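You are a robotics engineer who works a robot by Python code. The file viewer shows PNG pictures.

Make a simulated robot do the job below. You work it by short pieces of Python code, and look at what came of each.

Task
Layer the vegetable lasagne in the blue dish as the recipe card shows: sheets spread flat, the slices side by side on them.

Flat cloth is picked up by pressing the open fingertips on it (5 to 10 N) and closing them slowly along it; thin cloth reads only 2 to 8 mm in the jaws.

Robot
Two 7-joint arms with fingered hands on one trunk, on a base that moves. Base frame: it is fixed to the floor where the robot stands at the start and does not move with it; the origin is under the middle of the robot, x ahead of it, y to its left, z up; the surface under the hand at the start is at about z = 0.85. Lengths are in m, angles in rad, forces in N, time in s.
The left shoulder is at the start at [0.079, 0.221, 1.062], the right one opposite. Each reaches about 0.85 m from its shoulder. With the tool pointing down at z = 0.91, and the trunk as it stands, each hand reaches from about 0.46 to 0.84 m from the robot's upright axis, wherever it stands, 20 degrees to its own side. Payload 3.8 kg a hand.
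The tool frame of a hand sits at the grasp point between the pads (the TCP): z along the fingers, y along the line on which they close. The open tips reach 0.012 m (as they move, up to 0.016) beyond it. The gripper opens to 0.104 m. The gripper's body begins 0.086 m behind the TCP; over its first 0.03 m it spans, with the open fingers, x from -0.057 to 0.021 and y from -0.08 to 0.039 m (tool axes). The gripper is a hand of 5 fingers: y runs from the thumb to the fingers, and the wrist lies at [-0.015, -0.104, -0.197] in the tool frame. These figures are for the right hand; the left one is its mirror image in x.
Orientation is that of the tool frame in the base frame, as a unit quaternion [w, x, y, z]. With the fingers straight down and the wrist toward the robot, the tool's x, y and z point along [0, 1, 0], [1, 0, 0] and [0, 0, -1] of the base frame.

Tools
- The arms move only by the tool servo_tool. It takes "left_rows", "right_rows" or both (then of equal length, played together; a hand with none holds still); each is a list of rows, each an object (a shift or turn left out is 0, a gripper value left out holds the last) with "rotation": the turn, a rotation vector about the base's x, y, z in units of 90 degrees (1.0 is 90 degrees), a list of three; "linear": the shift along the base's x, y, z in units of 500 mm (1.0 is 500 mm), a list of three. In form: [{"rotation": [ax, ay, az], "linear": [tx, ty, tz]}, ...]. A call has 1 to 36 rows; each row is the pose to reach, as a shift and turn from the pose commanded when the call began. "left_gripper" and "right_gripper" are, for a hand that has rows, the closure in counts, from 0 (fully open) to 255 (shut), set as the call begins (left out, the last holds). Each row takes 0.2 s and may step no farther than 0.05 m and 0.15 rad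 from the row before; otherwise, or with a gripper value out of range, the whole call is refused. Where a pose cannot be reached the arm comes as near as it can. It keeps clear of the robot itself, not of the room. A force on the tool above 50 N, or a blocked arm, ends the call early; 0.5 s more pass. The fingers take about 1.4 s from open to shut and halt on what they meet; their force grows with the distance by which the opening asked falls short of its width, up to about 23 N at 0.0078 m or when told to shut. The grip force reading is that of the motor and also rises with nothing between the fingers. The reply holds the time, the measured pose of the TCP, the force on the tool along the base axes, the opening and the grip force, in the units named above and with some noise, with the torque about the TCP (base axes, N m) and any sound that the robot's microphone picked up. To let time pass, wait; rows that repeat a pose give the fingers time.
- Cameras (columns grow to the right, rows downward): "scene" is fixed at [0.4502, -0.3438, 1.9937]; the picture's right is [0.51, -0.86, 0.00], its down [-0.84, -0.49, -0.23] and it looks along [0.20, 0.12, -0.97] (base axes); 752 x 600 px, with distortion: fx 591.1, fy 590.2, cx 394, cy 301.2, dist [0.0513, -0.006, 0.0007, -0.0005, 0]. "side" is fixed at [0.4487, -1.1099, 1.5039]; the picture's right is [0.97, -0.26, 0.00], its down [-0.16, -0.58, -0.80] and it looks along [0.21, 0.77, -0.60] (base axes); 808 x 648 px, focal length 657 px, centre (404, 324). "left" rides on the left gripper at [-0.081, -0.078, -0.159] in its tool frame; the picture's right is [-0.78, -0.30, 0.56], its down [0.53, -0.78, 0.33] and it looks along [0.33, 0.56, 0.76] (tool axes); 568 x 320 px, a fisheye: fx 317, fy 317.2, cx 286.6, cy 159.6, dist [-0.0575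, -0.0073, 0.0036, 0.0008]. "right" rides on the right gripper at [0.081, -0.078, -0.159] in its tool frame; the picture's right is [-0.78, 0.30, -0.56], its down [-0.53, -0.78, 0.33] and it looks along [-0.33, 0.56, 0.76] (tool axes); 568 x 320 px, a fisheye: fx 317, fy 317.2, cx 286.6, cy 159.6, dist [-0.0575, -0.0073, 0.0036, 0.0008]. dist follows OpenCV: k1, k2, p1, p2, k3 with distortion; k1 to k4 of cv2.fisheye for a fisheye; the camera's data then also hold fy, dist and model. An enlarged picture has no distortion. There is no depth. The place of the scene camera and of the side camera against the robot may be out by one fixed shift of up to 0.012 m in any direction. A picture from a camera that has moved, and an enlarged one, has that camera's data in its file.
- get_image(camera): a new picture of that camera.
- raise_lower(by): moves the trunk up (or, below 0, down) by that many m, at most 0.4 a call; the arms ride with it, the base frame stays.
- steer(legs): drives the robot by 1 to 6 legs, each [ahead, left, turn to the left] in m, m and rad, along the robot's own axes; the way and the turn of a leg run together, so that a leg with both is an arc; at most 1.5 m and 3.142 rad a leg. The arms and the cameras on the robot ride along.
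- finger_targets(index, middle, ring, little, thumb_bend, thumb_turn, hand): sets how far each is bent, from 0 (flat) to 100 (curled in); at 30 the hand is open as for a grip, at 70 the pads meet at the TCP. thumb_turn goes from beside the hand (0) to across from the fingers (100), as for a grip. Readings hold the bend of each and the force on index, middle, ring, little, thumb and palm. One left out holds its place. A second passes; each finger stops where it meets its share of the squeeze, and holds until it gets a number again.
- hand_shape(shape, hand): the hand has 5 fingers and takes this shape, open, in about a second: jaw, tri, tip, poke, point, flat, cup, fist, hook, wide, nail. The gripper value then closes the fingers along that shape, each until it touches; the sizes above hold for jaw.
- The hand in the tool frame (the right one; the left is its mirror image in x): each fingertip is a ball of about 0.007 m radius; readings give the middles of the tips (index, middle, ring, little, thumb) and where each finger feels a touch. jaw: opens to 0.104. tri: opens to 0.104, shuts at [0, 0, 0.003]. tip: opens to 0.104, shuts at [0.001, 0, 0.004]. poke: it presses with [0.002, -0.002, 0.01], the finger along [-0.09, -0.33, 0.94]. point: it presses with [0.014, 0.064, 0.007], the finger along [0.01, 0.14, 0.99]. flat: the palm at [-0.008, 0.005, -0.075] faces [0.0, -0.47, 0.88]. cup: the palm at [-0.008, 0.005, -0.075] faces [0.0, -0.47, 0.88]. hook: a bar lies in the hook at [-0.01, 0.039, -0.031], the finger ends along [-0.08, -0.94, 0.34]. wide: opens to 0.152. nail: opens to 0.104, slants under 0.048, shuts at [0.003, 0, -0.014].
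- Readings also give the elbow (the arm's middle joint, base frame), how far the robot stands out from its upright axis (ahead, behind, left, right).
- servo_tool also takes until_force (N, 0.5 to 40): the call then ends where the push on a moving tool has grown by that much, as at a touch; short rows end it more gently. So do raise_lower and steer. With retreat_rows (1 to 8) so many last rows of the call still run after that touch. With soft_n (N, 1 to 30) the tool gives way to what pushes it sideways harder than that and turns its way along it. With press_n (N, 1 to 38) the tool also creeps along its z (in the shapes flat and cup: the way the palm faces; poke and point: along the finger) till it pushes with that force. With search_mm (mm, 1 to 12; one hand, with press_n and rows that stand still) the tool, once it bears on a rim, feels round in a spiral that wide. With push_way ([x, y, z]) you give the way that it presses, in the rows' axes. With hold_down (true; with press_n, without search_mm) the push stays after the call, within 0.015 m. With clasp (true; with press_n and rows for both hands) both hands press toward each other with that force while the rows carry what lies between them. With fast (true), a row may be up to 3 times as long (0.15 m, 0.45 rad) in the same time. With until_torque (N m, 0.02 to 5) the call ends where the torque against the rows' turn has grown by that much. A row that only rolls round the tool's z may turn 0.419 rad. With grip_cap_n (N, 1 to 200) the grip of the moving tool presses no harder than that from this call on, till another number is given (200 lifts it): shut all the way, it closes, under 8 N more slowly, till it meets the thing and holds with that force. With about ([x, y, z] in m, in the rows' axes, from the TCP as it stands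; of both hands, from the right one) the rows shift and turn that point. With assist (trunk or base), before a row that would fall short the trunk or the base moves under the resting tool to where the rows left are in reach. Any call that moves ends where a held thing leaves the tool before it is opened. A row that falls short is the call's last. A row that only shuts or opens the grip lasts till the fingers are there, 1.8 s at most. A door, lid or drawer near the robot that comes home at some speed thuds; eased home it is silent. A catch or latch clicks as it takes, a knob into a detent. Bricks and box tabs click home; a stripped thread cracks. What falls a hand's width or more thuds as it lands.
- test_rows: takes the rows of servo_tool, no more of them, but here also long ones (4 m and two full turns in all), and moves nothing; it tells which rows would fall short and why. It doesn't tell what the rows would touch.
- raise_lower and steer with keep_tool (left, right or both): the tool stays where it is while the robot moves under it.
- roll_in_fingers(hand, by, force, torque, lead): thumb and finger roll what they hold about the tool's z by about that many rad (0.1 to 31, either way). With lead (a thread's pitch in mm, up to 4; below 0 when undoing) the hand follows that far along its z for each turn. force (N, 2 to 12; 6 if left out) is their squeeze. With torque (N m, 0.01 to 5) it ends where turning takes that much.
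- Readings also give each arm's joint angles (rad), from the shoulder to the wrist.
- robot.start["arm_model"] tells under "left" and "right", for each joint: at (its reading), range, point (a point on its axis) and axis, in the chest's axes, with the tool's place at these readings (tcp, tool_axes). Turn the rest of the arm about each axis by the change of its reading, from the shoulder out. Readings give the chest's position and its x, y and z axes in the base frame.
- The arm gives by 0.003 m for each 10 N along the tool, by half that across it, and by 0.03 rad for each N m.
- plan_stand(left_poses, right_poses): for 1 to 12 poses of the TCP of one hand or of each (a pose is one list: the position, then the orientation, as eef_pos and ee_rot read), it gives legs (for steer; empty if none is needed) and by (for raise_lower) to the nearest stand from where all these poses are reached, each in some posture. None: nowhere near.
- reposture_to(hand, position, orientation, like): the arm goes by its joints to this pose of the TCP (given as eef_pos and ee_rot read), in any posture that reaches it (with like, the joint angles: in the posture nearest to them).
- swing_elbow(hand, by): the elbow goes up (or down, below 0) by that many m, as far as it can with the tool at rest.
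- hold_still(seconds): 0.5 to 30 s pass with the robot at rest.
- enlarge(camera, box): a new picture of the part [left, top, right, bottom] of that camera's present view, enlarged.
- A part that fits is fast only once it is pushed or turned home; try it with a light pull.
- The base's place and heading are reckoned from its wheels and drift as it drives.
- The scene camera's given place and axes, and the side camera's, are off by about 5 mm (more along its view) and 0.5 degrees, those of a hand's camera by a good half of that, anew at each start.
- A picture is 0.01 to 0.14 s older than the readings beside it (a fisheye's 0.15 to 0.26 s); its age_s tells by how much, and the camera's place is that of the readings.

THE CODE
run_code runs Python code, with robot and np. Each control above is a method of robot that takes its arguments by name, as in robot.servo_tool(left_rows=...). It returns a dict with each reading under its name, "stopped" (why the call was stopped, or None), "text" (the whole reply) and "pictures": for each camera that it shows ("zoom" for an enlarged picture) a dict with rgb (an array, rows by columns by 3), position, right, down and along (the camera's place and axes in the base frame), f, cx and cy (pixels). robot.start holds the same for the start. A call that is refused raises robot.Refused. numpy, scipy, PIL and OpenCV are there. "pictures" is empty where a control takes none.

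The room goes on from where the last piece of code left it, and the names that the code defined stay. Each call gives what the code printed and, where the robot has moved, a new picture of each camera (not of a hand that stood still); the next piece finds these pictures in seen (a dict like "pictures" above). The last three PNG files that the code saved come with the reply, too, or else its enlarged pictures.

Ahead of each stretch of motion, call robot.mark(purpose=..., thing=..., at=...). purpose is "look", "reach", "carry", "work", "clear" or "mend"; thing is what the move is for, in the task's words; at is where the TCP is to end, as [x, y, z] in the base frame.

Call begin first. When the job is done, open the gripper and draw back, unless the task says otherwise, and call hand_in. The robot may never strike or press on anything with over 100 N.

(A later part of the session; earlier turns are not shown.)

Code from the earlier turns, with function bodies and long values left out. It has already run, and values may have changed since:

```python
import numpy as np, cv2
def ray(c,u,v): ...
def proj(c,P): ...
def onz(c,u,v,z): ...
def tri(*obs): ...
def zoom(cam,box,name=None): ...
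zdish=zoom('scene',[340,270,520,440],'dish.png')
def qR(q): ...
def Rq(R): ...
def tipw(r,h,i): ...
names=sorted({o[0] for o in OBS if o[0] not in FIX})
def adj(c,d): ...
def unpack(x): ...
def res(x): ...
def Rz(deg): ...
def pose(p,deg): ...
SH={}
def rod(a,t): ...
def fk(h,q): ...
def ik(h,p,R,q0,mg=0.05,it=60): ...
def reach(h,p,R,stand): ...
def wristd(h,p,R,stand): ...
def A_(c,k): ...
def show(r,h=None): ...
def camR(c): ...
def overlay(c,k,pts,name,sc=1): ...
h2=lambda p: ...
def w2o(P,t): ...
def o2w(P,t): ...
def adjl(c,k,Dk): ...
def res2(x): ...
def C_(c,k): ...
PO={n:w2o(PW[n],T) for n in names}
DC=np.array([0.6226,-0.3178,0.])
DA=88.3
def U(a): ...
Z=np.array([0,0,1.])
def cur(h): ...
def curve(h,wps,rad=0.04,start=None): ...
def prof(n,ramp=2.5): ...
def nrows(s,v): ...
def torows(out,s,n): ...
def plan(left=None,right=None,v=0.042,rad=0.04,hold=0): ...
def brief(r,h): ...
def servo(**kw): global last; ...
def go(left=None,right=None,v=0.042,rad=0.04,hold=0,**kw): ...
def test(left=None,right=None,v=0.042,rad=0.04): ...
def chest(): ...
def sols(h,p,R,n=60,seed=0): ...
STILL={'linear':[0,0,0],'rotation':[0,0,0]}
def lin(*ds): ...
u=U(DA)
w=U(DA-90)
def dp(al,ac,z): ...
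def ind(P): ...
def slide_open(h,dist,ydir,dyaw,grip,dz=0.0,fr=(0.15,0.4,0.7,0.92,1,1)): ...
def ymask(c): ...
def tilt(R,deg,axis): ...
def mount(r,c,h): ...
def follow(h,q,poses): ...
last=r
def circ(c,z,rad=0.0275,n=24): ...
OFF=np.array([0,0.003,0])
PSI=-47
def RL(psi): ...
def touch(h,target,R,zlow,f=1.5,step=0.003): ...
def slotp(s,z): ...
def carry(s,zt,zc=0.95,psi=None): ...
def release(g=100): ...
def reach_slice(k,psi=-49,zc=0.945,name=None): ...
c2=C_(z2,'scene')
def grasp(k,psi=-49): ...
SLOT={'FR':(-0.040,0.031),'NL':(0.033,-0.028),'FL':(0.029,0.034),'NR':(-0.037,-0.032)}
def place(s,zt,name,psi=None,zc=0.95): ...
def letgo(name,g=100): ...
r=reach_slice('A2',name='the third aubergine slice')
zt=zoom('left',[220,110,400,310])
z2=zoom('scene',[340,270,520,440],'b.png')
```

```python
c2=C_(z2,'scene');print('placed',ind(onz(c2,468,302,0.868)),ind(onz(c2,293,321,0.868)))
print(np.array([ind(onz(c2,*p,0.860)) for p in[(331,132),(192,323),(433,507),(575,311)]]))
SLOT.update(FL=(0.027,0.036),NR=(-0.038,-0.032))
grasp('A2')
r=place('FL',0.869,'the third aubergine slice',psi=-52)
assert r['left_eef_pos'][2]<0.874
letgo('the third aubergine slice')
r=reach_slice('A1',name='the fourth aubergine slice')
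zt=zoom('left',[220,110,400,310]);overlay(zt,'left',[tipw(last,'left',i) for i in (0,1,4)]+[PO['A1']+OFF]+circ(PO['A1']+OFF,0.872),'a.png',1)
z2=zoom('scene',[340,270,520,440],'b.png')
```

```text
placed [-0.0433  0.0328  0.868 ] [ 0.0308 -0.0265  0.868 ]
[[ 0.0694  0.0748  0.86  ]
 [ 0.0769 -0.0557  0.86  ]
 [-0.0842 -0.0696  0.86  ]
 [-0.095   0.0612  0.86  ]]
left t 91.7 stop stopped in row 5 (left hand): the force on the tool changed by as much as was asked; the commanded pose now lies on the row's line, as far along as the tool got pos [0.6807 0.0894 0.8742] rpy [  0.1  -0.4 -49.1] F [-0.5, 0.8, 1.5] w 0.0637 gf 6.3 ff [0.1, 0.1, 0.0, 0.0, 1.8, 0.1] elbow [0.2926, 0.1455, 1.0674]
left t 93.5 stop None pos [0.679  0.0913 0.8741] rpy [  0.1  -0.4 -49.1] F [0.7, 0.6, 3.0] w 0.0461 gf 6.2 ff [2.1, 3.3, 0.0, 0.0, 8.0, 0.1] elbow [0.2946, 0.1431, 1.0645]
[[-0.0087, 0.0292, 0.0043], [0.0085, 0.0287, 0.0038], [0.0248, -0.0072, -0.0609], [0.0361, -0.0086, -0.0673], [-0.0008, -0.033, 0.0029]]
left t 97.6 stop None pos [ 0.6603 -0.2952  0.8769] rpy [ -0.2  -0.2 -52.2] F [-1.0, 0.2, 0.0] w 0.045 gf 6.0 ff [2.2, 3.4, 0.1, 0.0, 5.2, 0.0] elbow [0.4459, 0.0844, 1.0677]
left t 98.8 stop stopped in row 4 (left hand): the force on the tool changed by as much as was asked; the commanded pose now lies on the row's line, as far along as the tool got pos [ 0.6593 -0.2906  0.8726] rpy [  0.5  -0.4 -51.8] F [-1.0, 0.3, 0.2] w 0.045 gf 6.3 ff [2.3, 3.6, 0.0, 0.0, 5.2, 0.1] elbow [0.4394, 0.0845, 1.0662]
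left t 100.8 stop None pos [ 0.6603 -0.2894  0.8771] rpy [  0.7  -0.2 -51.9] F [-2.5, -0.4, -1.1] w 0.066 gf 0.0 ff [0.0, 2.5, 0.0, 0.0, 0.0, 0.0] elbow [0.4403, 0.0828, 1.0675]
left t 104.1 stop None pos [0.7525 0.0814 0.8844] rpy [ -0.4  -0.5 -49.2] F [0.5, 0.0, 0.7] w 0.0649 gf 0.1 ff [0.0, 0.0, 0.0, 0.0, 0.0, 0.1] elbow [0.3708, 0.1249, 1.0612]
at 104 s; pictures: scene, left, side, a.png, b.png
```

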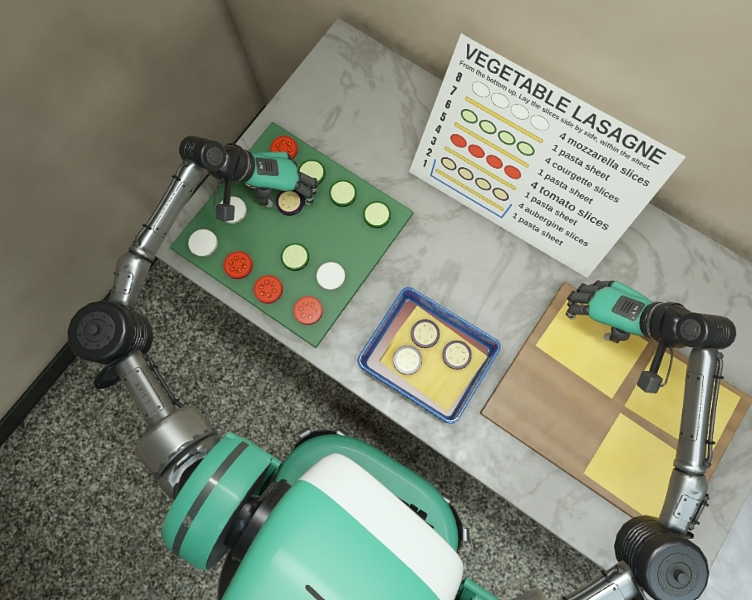

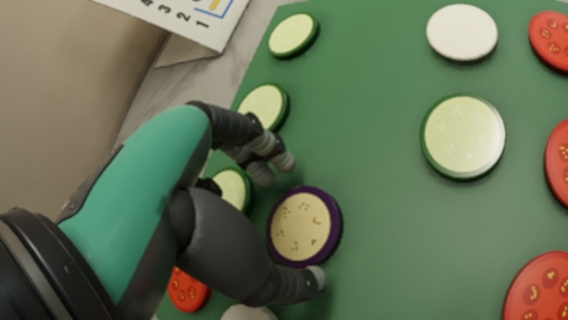

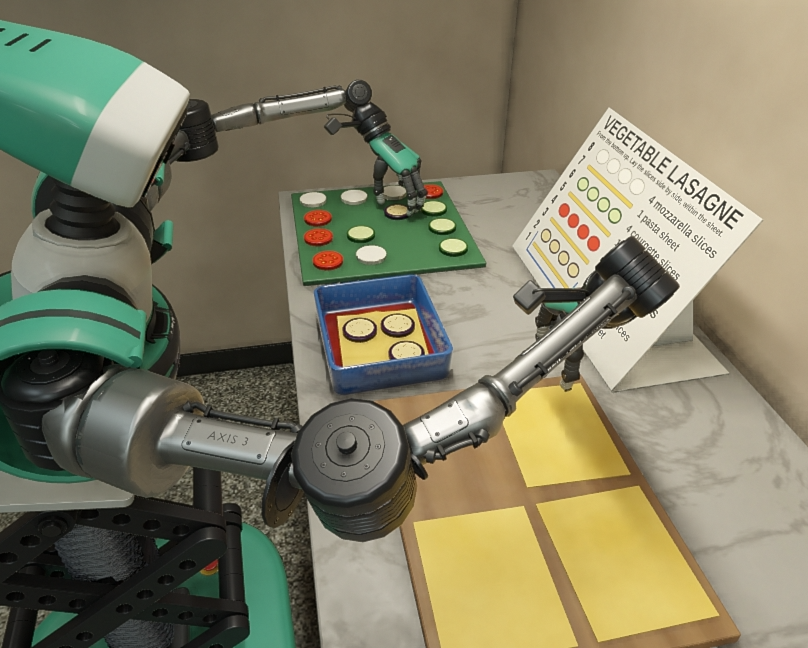

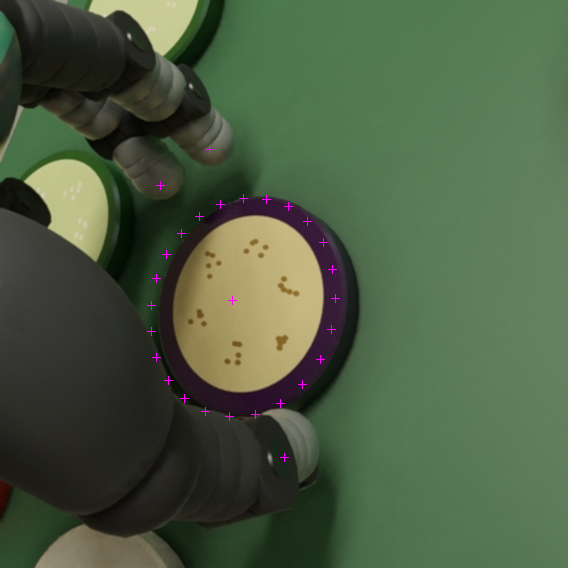

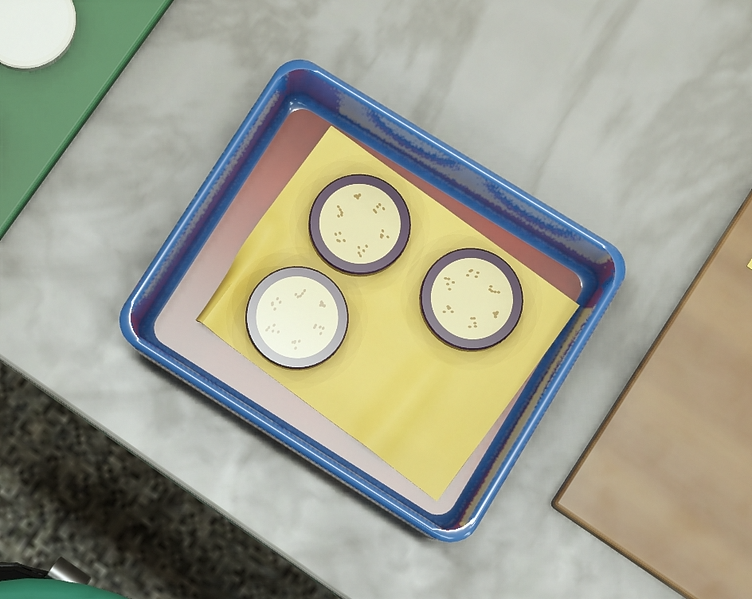

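```python
def dishpose(z):
    a=z['rgb'].astype(int);m=((a[...,2]>a[...,0]+35)&(a[...,2]>a[...,1]+15)).astype(np.uint8)
    m=cv2.morphologyEx(m,cv2.MORPH_OPEN,np.ones((2,2),np.uint8))
    pts=cv2.convexHull(np.argwhere(m)[:,::-1].astype(np.int32))[:,0];c=C_(z,'scene')
    P=np.array([onz(c,*p,0.9047)[:2] for p in pts],np.float32)
    (cx,cy),(a_,b_),ang=cv2.minAreaRect(P*1000);ang=(ang+45)%90-45
    return np.array([cx,cy])/1000,ang+90,(a_,b_)
d0=dishpose(zdish);d1=dishpose(z2);print(d0,d1)
DC0=DC.copy();DA0=DA
def redish(z):
    global DC,DA,u,w
    d=dishpose(z);DC=DC0+np.r_[d[0]-d0[0],0];DA=DA0+d[1]-d0[1];u=U(DA);w=U(DA-90);print('dish',DC,round(DA,1),d[2])
redish(z2)
c2=C_(z2,'scene');print('placed',[ind(onz(c2,*p,0.868)) for p in[(472,298),(297,316),(360,223)]])
print(np.array([ind(onz(c2,*p,0.860)) for p in[(333,126),(196,320),(438,501),(580,306)]]))
# after a fast move the reading still overshoots: go on from the pose that was commanded
AIM={}
def cur(h):
    if h in AIM:return AIM[h]
    return np.array(last[h+'_eef_pos']),qR(last[h+'_ee_rot'])
def servo(**kw):
    global last
    r=robot.servo_tool(**kw);last=r
    for h in('left','right'):
        if h+'_rows' in kw:AIM.pop(h,None);brief(r,h)
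    return r
def go(left=None,right=None,v=0.042,rad=0.04,hold=0,**kw):
    r=servo(**plan(left,right,v,rad,hold),**kw)
    if r['stopped'] is None:
        for h,wp in(('left',left),('right',right)):
            if wp:AIM[h]=(np.array(wp[-1][0],float),wp[-1][1])
    return r
AIM['left']=(np.r_[(PO['A1']+OFF)[:2],0.886]+[-0.001,0,-0.0005],RL(-49))
def release(g=104,back=0.0):
    d=-cur('left')[1].apply([0,1,0])*back;d[2]=0
    return servo(left_rows=lin(d*0.5+Z*0.0005,d+Z*0.0015,d+Z*0.005),left_gripper=g)
def letgo(name,g=104,back=0.0):
    robot.mark(purpose='clear',thing=name,at=[float(x) for x in cur('left')[0]+Z*0.005]);return release(g,back)
```

```text
(array([ 0.6214, -0.3167]), 88.11085510253906, (214.00782775878906, 179.50709533691406)) (array([ 0.6253, -0.3173]), 88.43575286865234, (213.9634246826172, 179.5289306640625))
dish [ 0.6266 -0.3184  0.    ] 88.6 (213.9634246826172, 179.5289306640625)
placed [array([-0.0438,  0.0316,  0.868 ]), array([ 0.0311, -0.0269,  0.868 ]), array([0.0288, 0.0346, 0.868 ])]
[[ 0.0703  0.0747  0.86  ]
 [ 0.0767 -0.0567  0.86  ]
 [-0.0839 -0.07    0.86  ]
 [-0.0958  0.0604  0.86  ]]
at 104 s; pictures: none, as the robot has not moved
```

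```python
def grasp(k,psi=-49,off=None):
    t=PO[k]+(OFF if off is None else off);p,Rc=cur('left');d=np.r_[(t-p)[:2],0];rv=(RL(psi)*Rc.inv()).as_rotvec()/(np.pi/2)
    zs=[z for z in (0.881,0.877,0.8745,0.8725,0.8705) if z<p[2]-0.001]
    rows=[{'linear':[float(x) for x in (d-Z*(p[2]-z))/0.5],'rotation':[float(x) for x in rv]} for z in zs]
    r=servo(left_rows=rows,until_force=1.5)
    assert 0.871<r['left_eef_pos'][2]<0.8768,'height'
    r=servo(left_rows=[STILL],left_gripper=255,grip_cap_n=6);print(r['left_fingertips'])
    assert 0.043<r['left_grip_width']<0.058,'width'
    return r
OFF=np.array([-0.001,0.003,0])
grasp('A1')
r=place('NR',0.869,'the fourth aubergine slice',psi=-60)
assert r['left_eef_pos'][2]<0.874
letgo('the fourth aubergine slice')
p,R=cur('left');t=PO['T4']+OFF
robot.mark(purpose='clear',thing='the aubergine layer; on to wait over the first tomato slice',at=[float(t[0]),float(t[1]),0.97])
r=go(left=[(np.r_[p[:2],0.955],R),(np.r_[t[:2],0.97],RL(-55))],v=0.04,rad=0.035)
z2=zoom('scene',[340,270,520,440],'b.png');zc=zoom('left',[280,0,500,130],'c.png');z3=zoom('side',[300,260,470,400],'a.png')
```

```text
left t 105.7 stop stopped in row 5 (left hand): the force on the tool changed by as much as was asked; the commanded pose now lies on the row's line, as far along as the tool got pos [0.7551 0.0822 0.8734] rpy [ -0.5  -0.4 -49.1] F [0.2, -0.3, 0.0] w 0.0649 gf 0.1 ff [0.1, 0.0, 0.0, 0.1, 0.0, 0.1] elbow [0.374, 0.1229, 1.0565]
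left t 107.0 stop None pos [0.7552 0.0817 0.8739] rpy [ -0.5  -0.4 -49.1] F [0.0, 0.5, 0.7] w 0.0477 gf 6.0 ff [2.2, 2.4, 0.1, 0.1, 5.1, 0.1] elbow [0.3715, 0.1231, 1.0582]
[[-0.0093, 0.0295, 0.0038], [0.0086, 0.0296, 0.004], [0.0249, -0.007, -0.0572], [0.0357, -0.0076, -0.0642], [-0.0007, -0.0342, 0.003]]
left t 111.0 stop None pos [ 0.5919 -0.3558  0.8766] rpy [  0.2  -0.2 -59.5] F [0.6, -0.1, -0.9] w 0.0461 gf 6.1 ff [2.3, 2.7, 0.1, 0.1, 4.7, 0.1] elbow [0.47, 0.0601, 1.0682]
left t 112.5 stop stopped in row 5 (left hand): the force on the tool changed by as much as was asked; the commanded pose now lies on the row's line, as far along as the tool got pos [ 0.5931 -0.3557  0.8694] rpy [  0.3   0.1 -59.5] F [-0.8, -0.2, 0.2] w 0.0459 gf 5.7 ff [2.4, 2.9, 0.1, 0.0, 5.2, 0.0] elbow [0.4709, 0.0626, 1.0627]
left t 114.4 stop None pos [ 0.5933 -0.3562  0.8733] rpy [  0.3   0.1 -59.5] F [-0.2, 0.1, 0.1] w 0.0608 gf 0.0 ff [0.1, 0.1, 0.0, 0.0, 0.0, 0.1] elbow [0.4716, 0.0601, 1.0625]
left t 117.2 stop None pos [ 0.5854 -0.0681  0.9708] rpy [ -0.3  -0.9 -55.4] F [-0.1, 1.2, 0.2] w 0.0608 gf 0.0 ff [0.0, 0.0, 0.1, 0.0, 0.1, 0.0] elbow [0.247, 0.1455, 1.0738]
at 117 s; pictures: scene, left, side, b.png, c.png, a.png
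```

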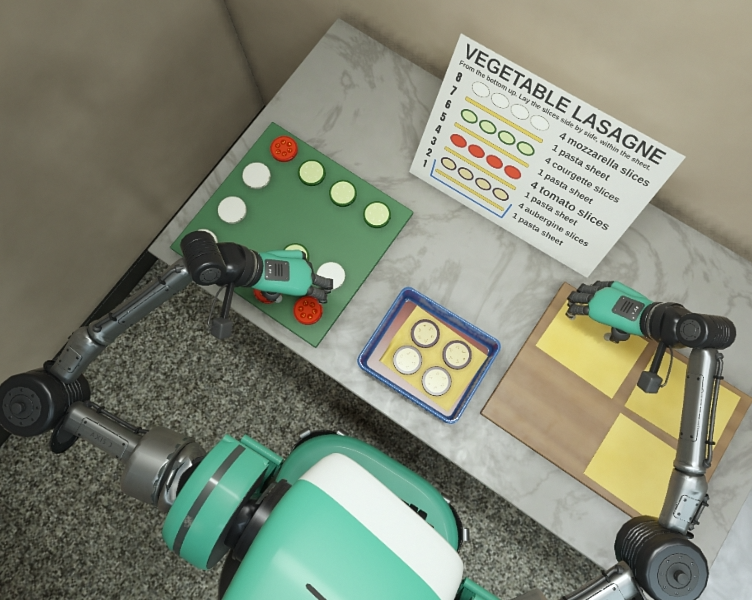

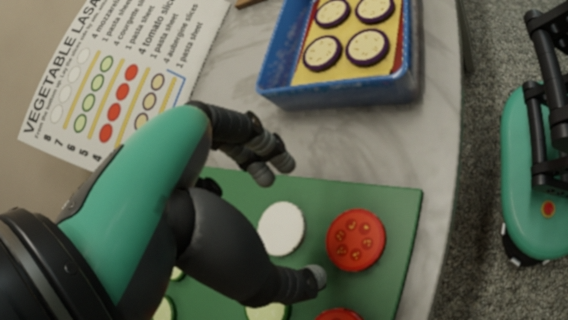

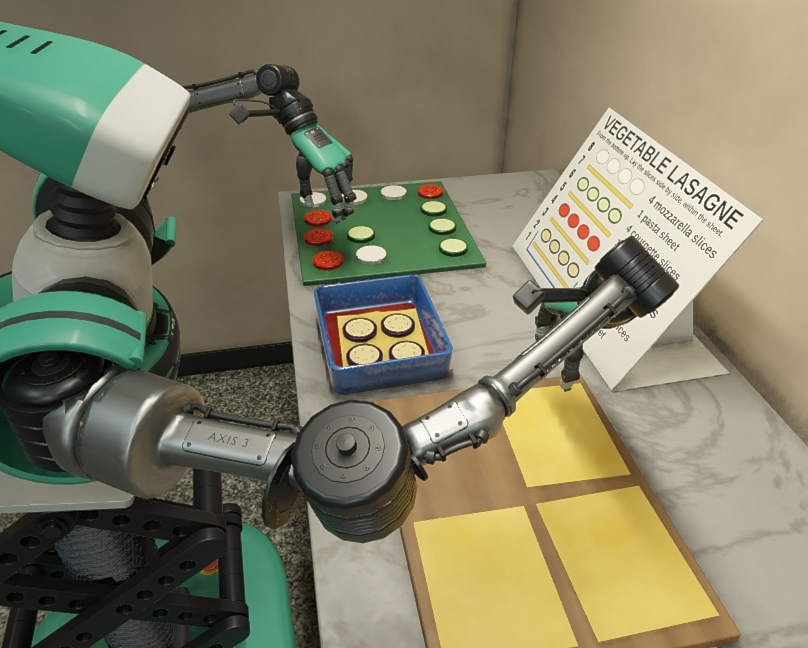

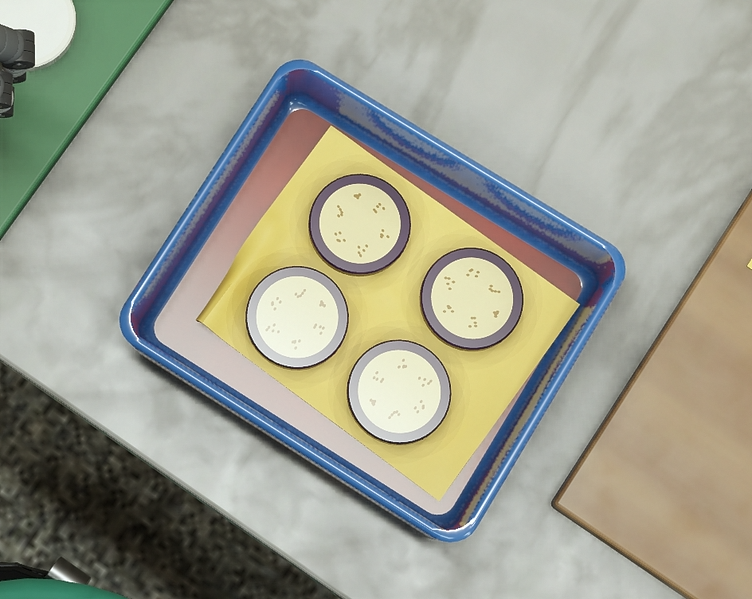

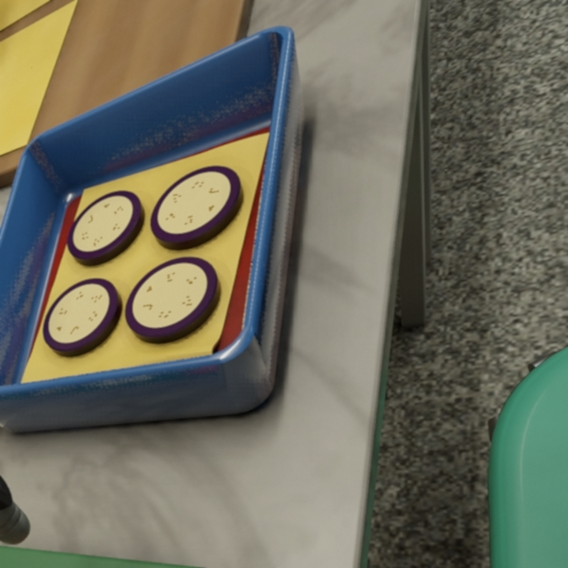

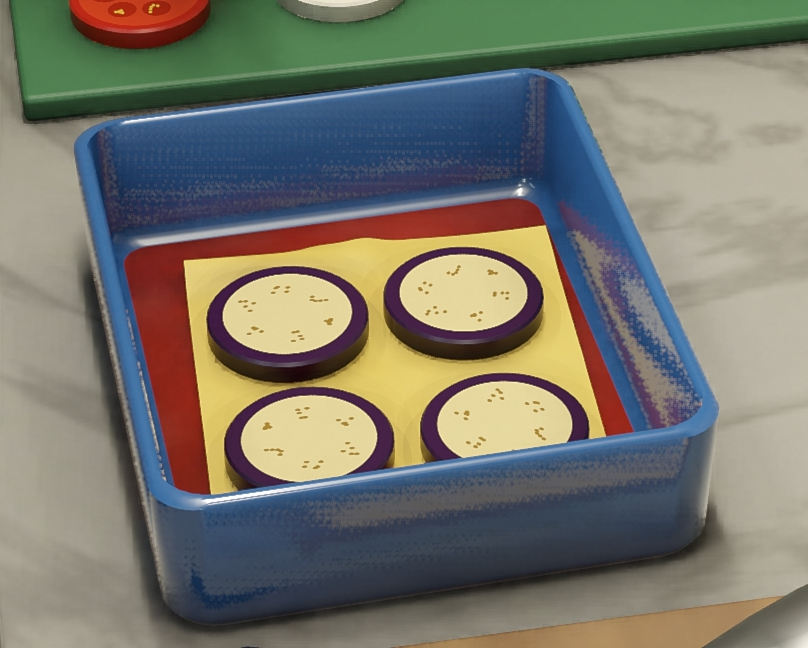

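```python
GAP=0.0285;EDGE=0.013
def sheet_pt(k):
    m,a,l=SH[k];return m+U(a)*(l/2-EDGE-GAP),a
def sheet_down(k,name):
    t,a=sheet_pt(k);robot.mark(purpose='reach',thing=name,at=[float(t[0]),float(t[1]),0.878])
    r=go(right=[(np.r_[t[:2],0.887],Rz(a))],v=0.03,right_gripper=150);print(r['right_fingertips'])
    return r
t,a=sheet_pt('B');robot.mark(purpose='reach',thing='the second pasta sheet',at=[float(t[0]),float(t[1]),0.878])
last=robot.hand_shape(shape='tri',hand='right')
r=sheet_down('B','the second pasta sheet')
z=zoom('right',[160,80,400,310])
tp=[tipw(last,'right',i) for i in (0,1,4)]
overlay(z,'right',[PO[n] for n in names]+tp+[np.r_[p[:2],0.868] for p in tp],'a.png',2)
```

```text
right t 119.5 stop None pos [ 0.8091 -0.5298  0.8871] rpy [ 0.1  0.  84.2] F [-0.2, 1.0, 0.2] w 0.0425 gf 0.0 ff [0.0, 0.1, 0.0, 0.0, 0.0, 0.1] elbow [0.5084, -0.7544, 1.0422]
[[0.0094, 0.027, 0.0036], [-0.0087, 0.0291, 0.0039], [-0.0247, -0.0068, -0.0562], [-0.037, -0.0082, -0.0629], [0.0, -0.0265, 0.0028]]
at 120 s; pictures: scene, right, side, a.png
```

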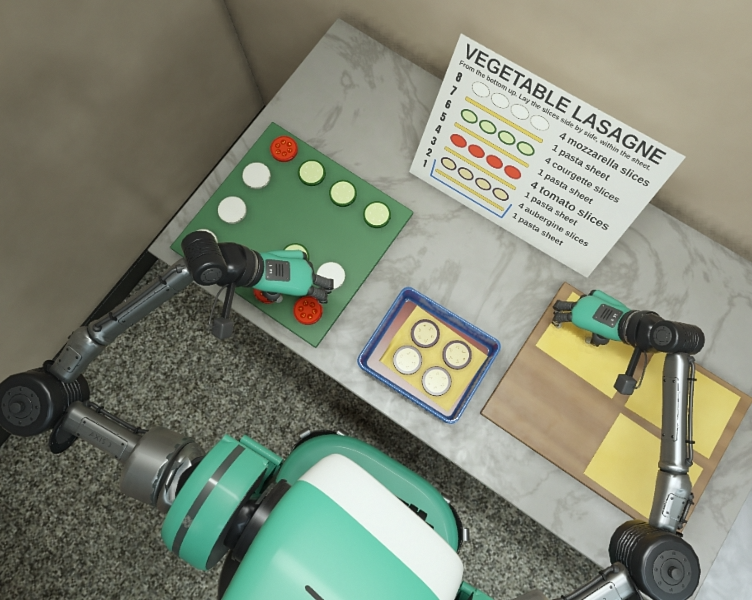

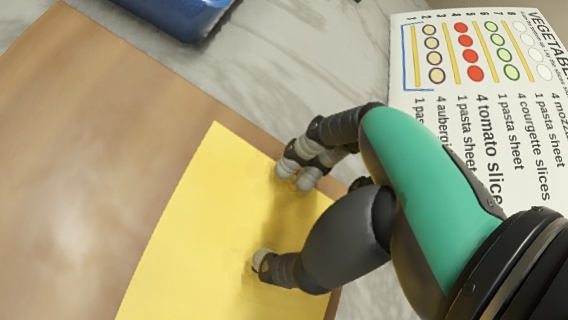

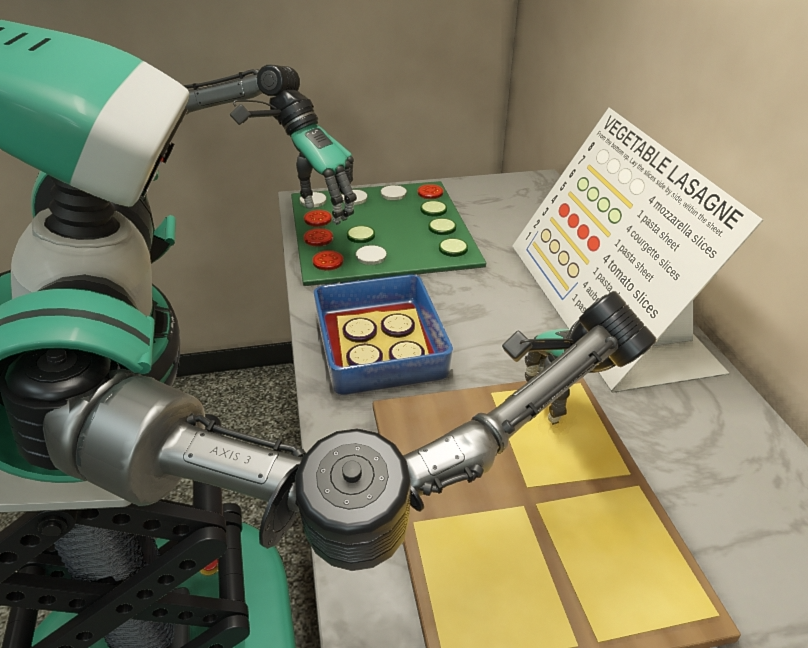

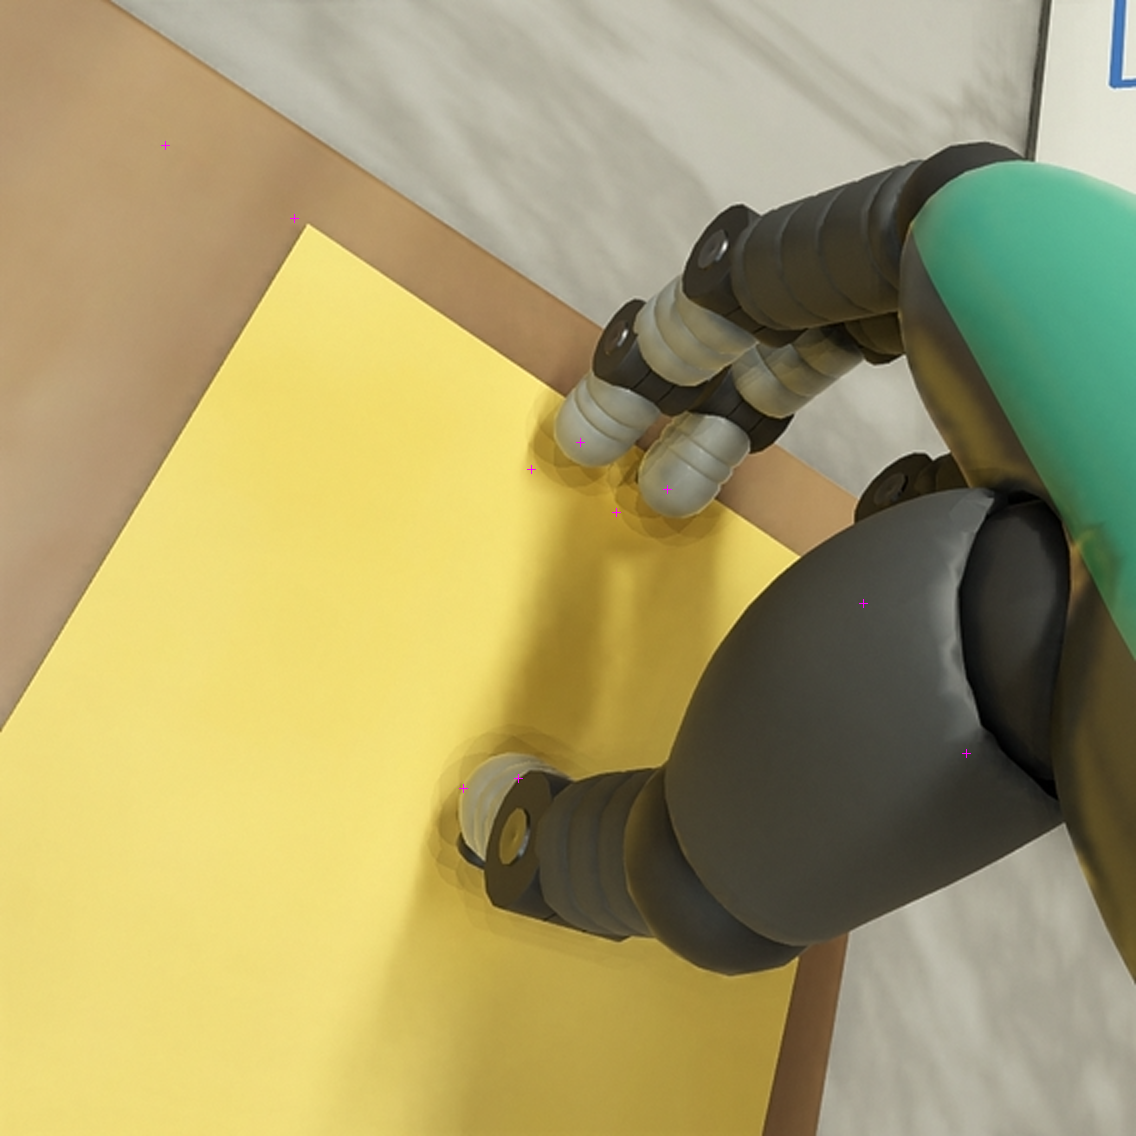

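```python
def sheet_pinch(k,shift=-0.003):
    t,a=sheet_pt(k);t=t+U(a)*shift
    r=touch('right',t,Rz(a),0.873,f=3,step=0.004)
    assert 0.875<r['right_eef_pos'][2]<0.881
    r=servo(right_rows=[STILL]*2,press_n=6)
    r=servo(right_rows=[STILL]*5,press_n=6,right_gripper=255,grip_cap_n=7.5);print(r['right_fingertips'])
    r=servo(right_rows=[STILL]*3,press_n=5,right_gripper=255,grip_cap_n=20);print(r['right_fingertips'])
    return r
r=sheet_pinch('B')
z1=zoom('right',[130,60,400,320],'a.png');z2=zoom('scene',[510,270,670,420],'b.png');z3=zoom('side',[470,360,660,510],'c.png')
```

```text
right t 120.9 stop stopped in row 4 (right hand): the force on the tool changed by as much as was asked; the commanded pose now lies on the row's line, as far along as the tool got pos [ 0.8088 -0.534   0.8786] rpy [ 0.1  0.  84.2] F [0.3, -0.1, 0.9] w 0.0423 gf 0.0 ff [0.0, 0.0, 0.0, 0.0, 0.0, 0.0] elbow [0.5062, -0.7558, 1.0419]
right t 121.9 stop None pos [ 0.8084 -0.5336  0.8782] rpy [-0.1 -0.1 84.2] F [-1.8, -0.4, 4.9] w 0.0434 gf 0.0 ff [0.1, 0.0, 0.1, 0.0, 0.0, 0.0] elbow [0.5067, -0.753, 1.0418]
right t 123.4 stop None pos [ 0.8094 -0.5336  0.8785] rpy [-0.1 -0.3 84.4] F [0.7, 1.0, 6.4] w 0.0161 gf 0.0 ff [0.0, 0.0, 0.1, 0.0, 0.0, 0.0] elbow [0.5021, -0.7529, 1.0387]
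[[0.0086, 0.0257, 0.0053], [-0.0092, 0.0078, 0.0041], [-0.0247, -0.0062, -0.0555], [-0.0362, -0.0079, -0.0625], [-0.0003, -0.0151, 0.0028]]
right t 124.6 stop None pos [ 0.8082 -0.5358  0.88  ] rpy [-0.2  0.1 84. ] F [-1.2, -3.1, 6.9] w 0.0002 gf 14.7 ff [0.0, 0.1, 0.0, 0.1, 0.1, 0.0] elbow [0.5051, -0.7525, 1.0413]
[[0.0083, 0.0237, 0.0043], [-0.0096, -0.0003, 0.0054], [-0.0247, -0.0062, -0.0555], [-0.0362, -0.0079, -0.0625], [-0.0005, -0.0073, 0.0038]]
at 125 s; pictures: scene, right, side, a.png, b.png, c.png
```

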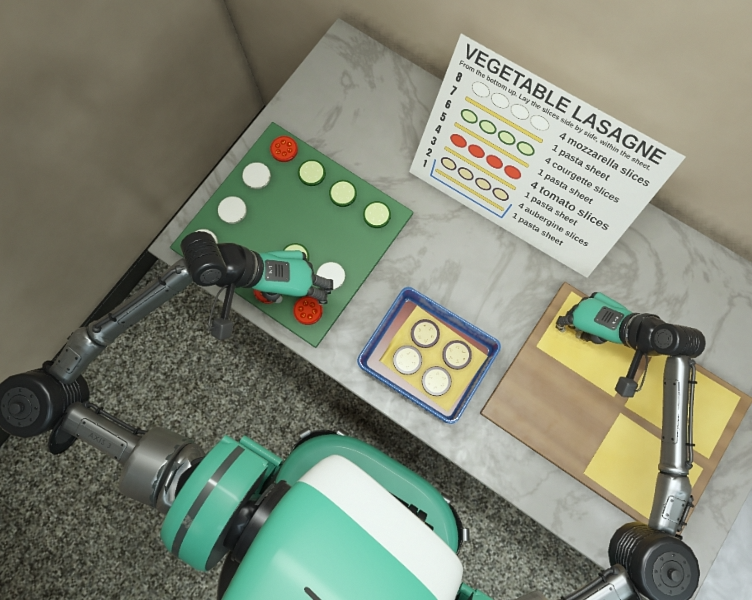

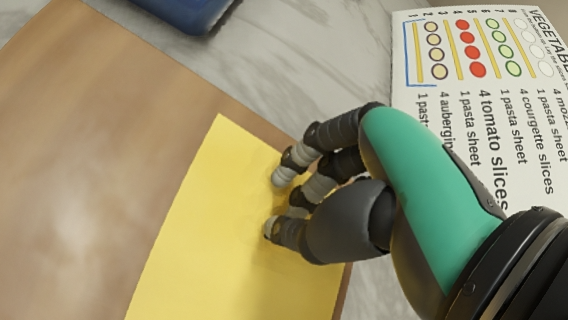

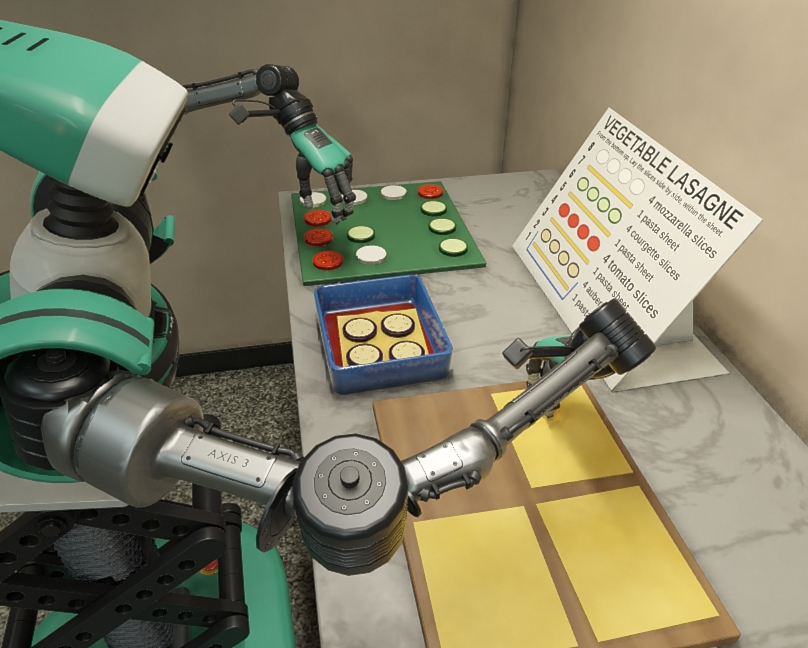

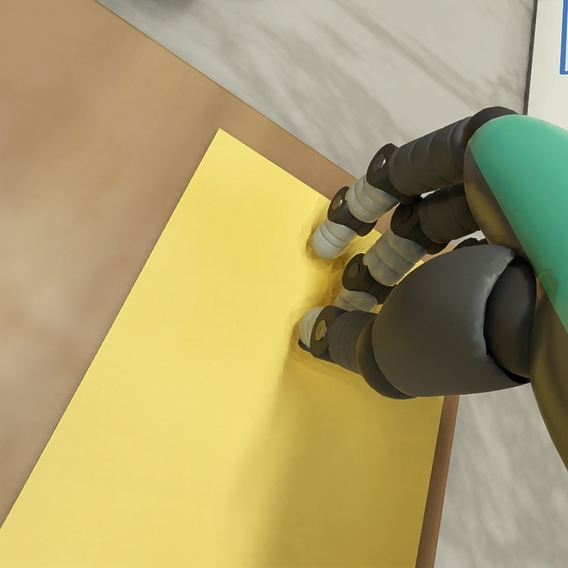

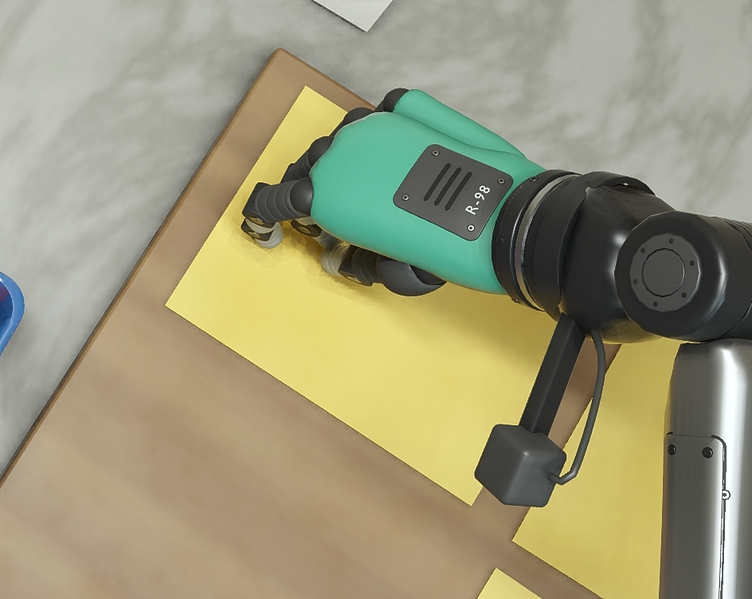

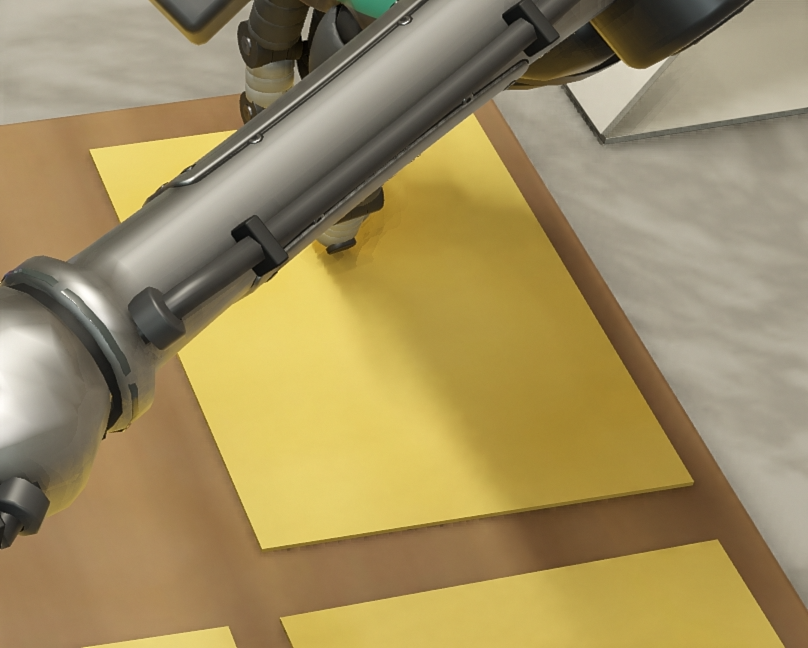

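```python
robot.mark(purpose='mend',thing='the missed pinch on the second pasta sheet',at=[0.808,-0.538,0.885])
print(last['right_wrist_torque'])
r=servo(right_rows=lin(Z*0.006,Z*0.007,Z*0.007),right_gripper=122);print(r['right_fingertips'],r['right_wrist_torque'])
z1=zoom('right',[130,60,400,320],'a.png');z2=zoom('scene',[510,270,670,420],'b.png');z3=zoom('side',[470,360,660,510],'c.png')
```

```text
[-0.09, 0.05, -0.01]
right t 125.7 stop None pos [ 0.8079 -0.5334  0.8824] rpy [-0.1  0.2 84.2] F [0.0, 0.5, 0.5] w 0.0524 gf 0.0 ff [0.0, 0.0, 0.0, 0.0, 0.0, 0.1] elbow [0.5047, -0.7528, 1.0423]
[[0.0091, 0.0345, 0.0042], [-0.009, 0.0342, 0.0034], [-0.0247, -0.0062, -0.0555], [-0.0364, -0.0078, -0.0622], [0.0002, -0.0352, 0.0023]] [0.0, 0.01, -0.03]
at 126 s; pictures: scene, right, side, a.png, b.png, c.png
```

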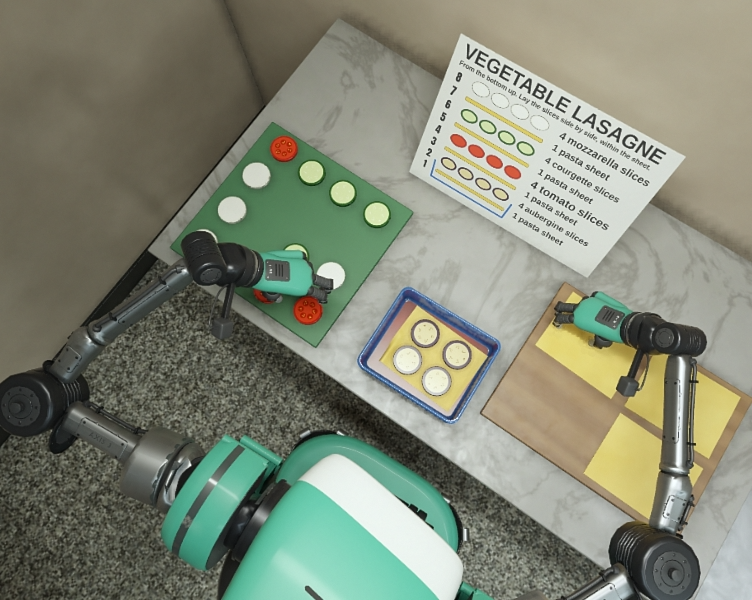

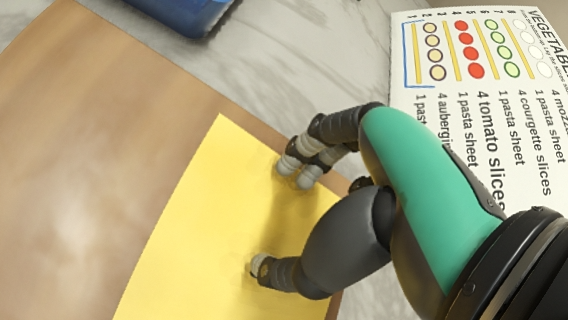

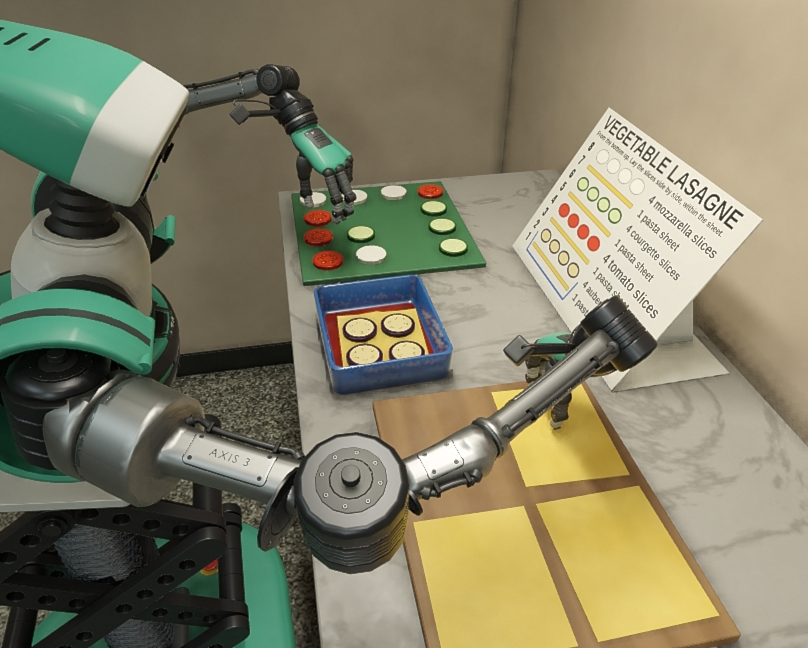

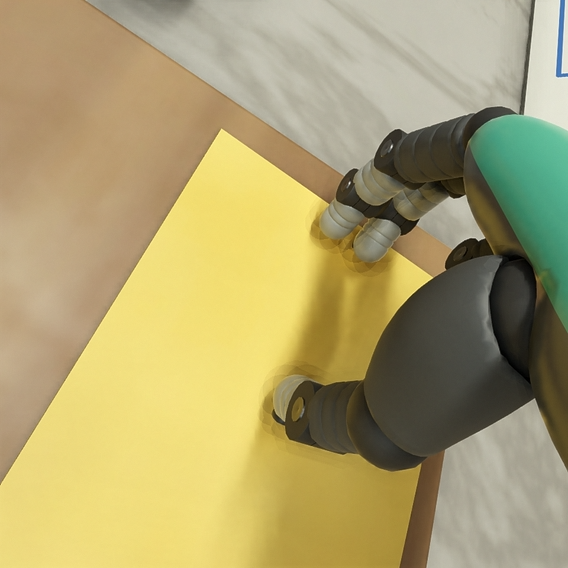

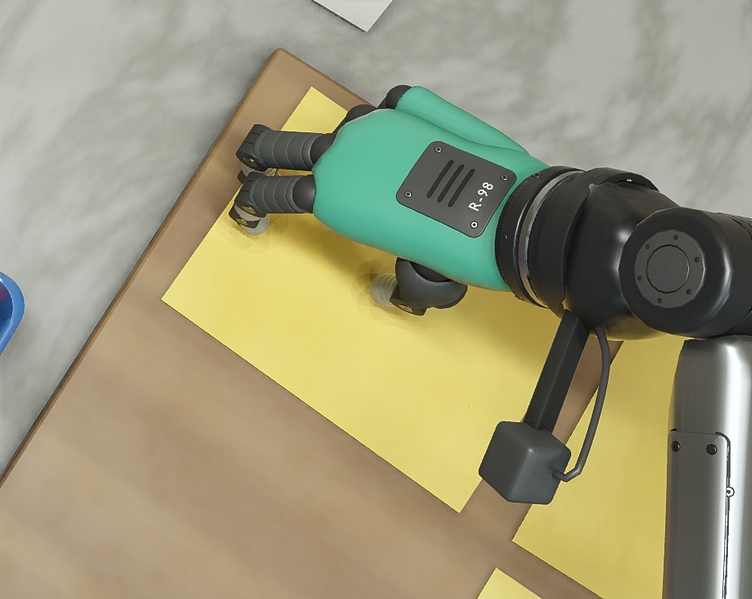

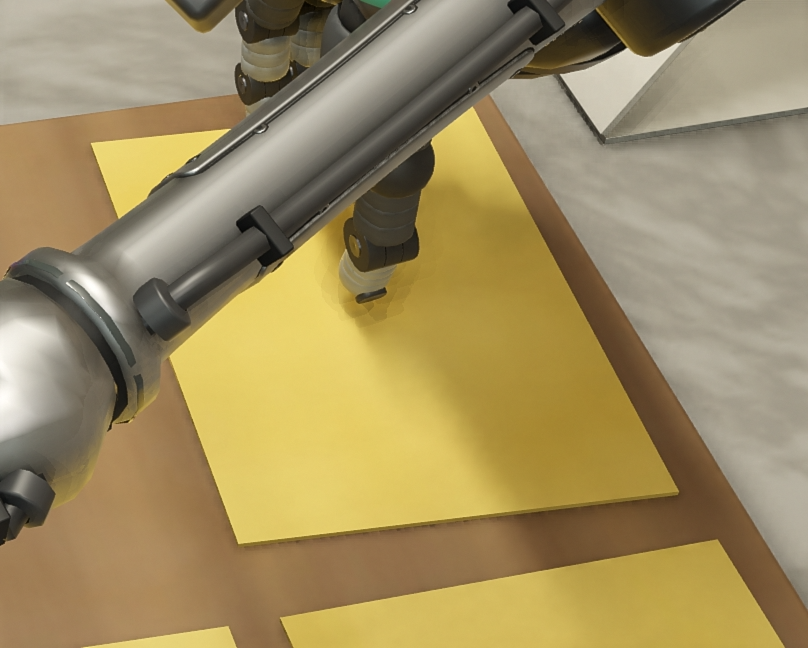

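```python
c2,c1=C_(z2,'scene'),C_(z1,'right')
cB=np.array([onz(c2,*p,0.8685) for p in[(311,86),(162,299),(460,513)]]);print(cB,onz(c1,222,128,0.8685))
uu=cB[1]-cB[2];a=np.degrees(np.arctan2(uu[1],uu[0]));m=(cB[0]+cB[2])/2;SH['B']=(m,a,0.167);print(SH['B'])
GAP=0.0375;EDGE=0.015
t,a=sheet_pt('B');t=t-U(a)*0.001
robot.mark(purpose='reach',thing='the second pasta sheet',at=[float(t[0]),float(t[1]),0.878])
Rs=tilt(Rz(a),0.5,U(a-90))
r=go(right=[(np.r_[t[:2],0.883],Rs)],v=0.01,right_gripper=103)
r=touch('right',t,Rs,0.873,f=3,step=0.003)
r=servo(right_rows=[STILL]*3,press_n=7);print(r['right_fingertips'],r['right_wrist_torque'])
```

```text
[[ 0.8798 -0.4955  0.8685]
 [ 0.7494 -0.4816  0.8685]
 [ 0.7307 -0.6482  0.8685]] [ 0.7508 -0.4804  0.8685]
(array([ 0.8053, -0.5718,  0.8685]), np.float64(83.6142167990413), 0.167)
right t 126.2 stop None pos [ 0.809  -0.5424  0.8845] rpy [-0.1 -0.8 83.7] F [0.6, -0.4, -1.3] w 0.0593 gf 0.1 ff [0.0, 0.0, 0.0, 0.0, 0.0, 0.0] elbow [0.5002, -0.7581, 1.0408]
right t 127.6 stop stopped in row 4 (right hand): the force on the tool changed by as much as was asked; the commanded pose now lies on the row's line, as far along as the tool got pos [ 0.8096 -0.5423  0.8796] rpy [-0.1 -0.7 83.7] F [0.3, -0.1, 0.5] w 0.0597 gf 0.0 ff [0.0, 0.0, 0.0, 0.1, 0.1, 0.0] elbow [0.5037, -0.7558, 1.0378]
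right t 128.3 stop None pos [ 0.8093 -0.5419  0.8797] rpy [-0.3 -0.4 83.7] F [-0.3, 0.6, 7.0] w 0.0629 gf 0.0 ff [0.1, 0.0, 0.0, 0.0, 0.0, 0.0] elbow [0.5037, -0.7558, 1.0378]
[[0.009, 0.0381, 0.0034], [-0.0099, 0.0376, 0.0039], [-0.0247, -0.0062, -0.0555], [-0.0364, -0.0078, -0.0622], [0.0002, -0.0393, 0.0028]] [-0.21, 0.03, 0.0]
at 128 s; pictures: scene, right, side
```

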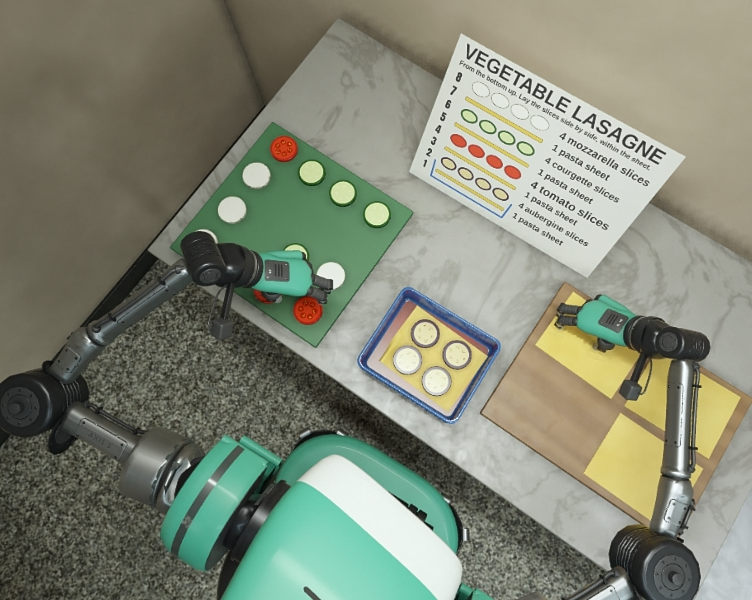

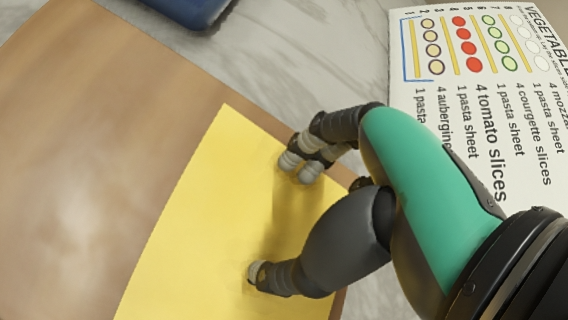

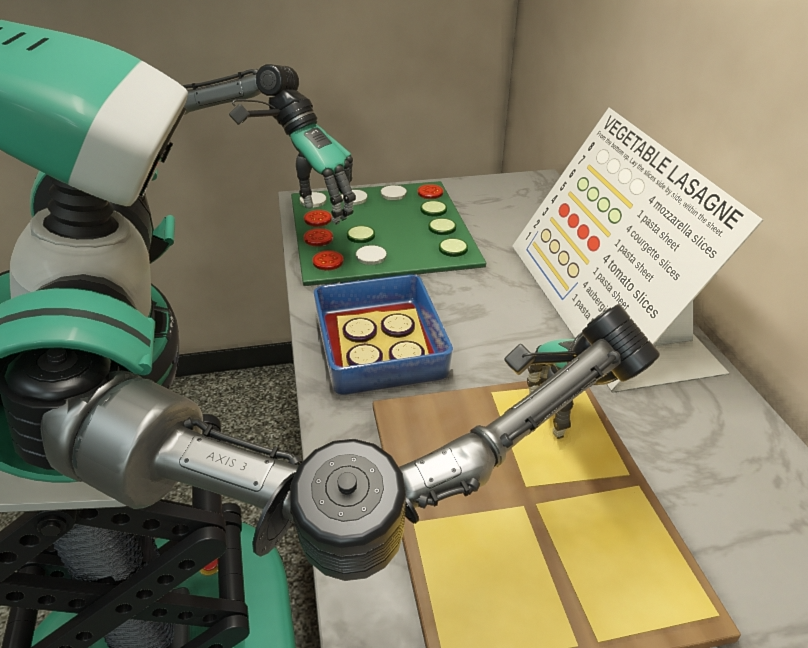

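```python
def cop(h,a):
    F=np.array(last[h+'_wrist_force']);Tq=np.array(last[h+'_wrist_torque']);ax=U(a-90)
    return (Tq@ax-0.011*(F@U(a)))/F[2]
def pitch(deg,a,n=3,press=7):
    rows=[{'linear':[0,0,0],'rotation':[float(x) for x in U(a-90)*deg/90]}]*n
    r=servo(right_rows=rows,press_n=press);print('cop',round(cop('right',a),4),r['right_wrist_torque']);return r
print(cop('right',a))
r=pitch(-0.8,a)
```

```text
-0.031175107453191443
right t 129.2 stop None pos [ 0.8095 -0.5418  0.8795] rpy [ 0.1 -0.1 83.7] F [-0.8, 0.5, 7.0] w 0.0629 gf 0.1 ff [0.0, 0.0, 0.1, 0.1, 0.1, 0.1] elbow [0.5043, -0.7558, 1.0389]
cop -0.0161 [-0.11, -0.01, 0.0]
at 129 s; pictures: scene, side
```

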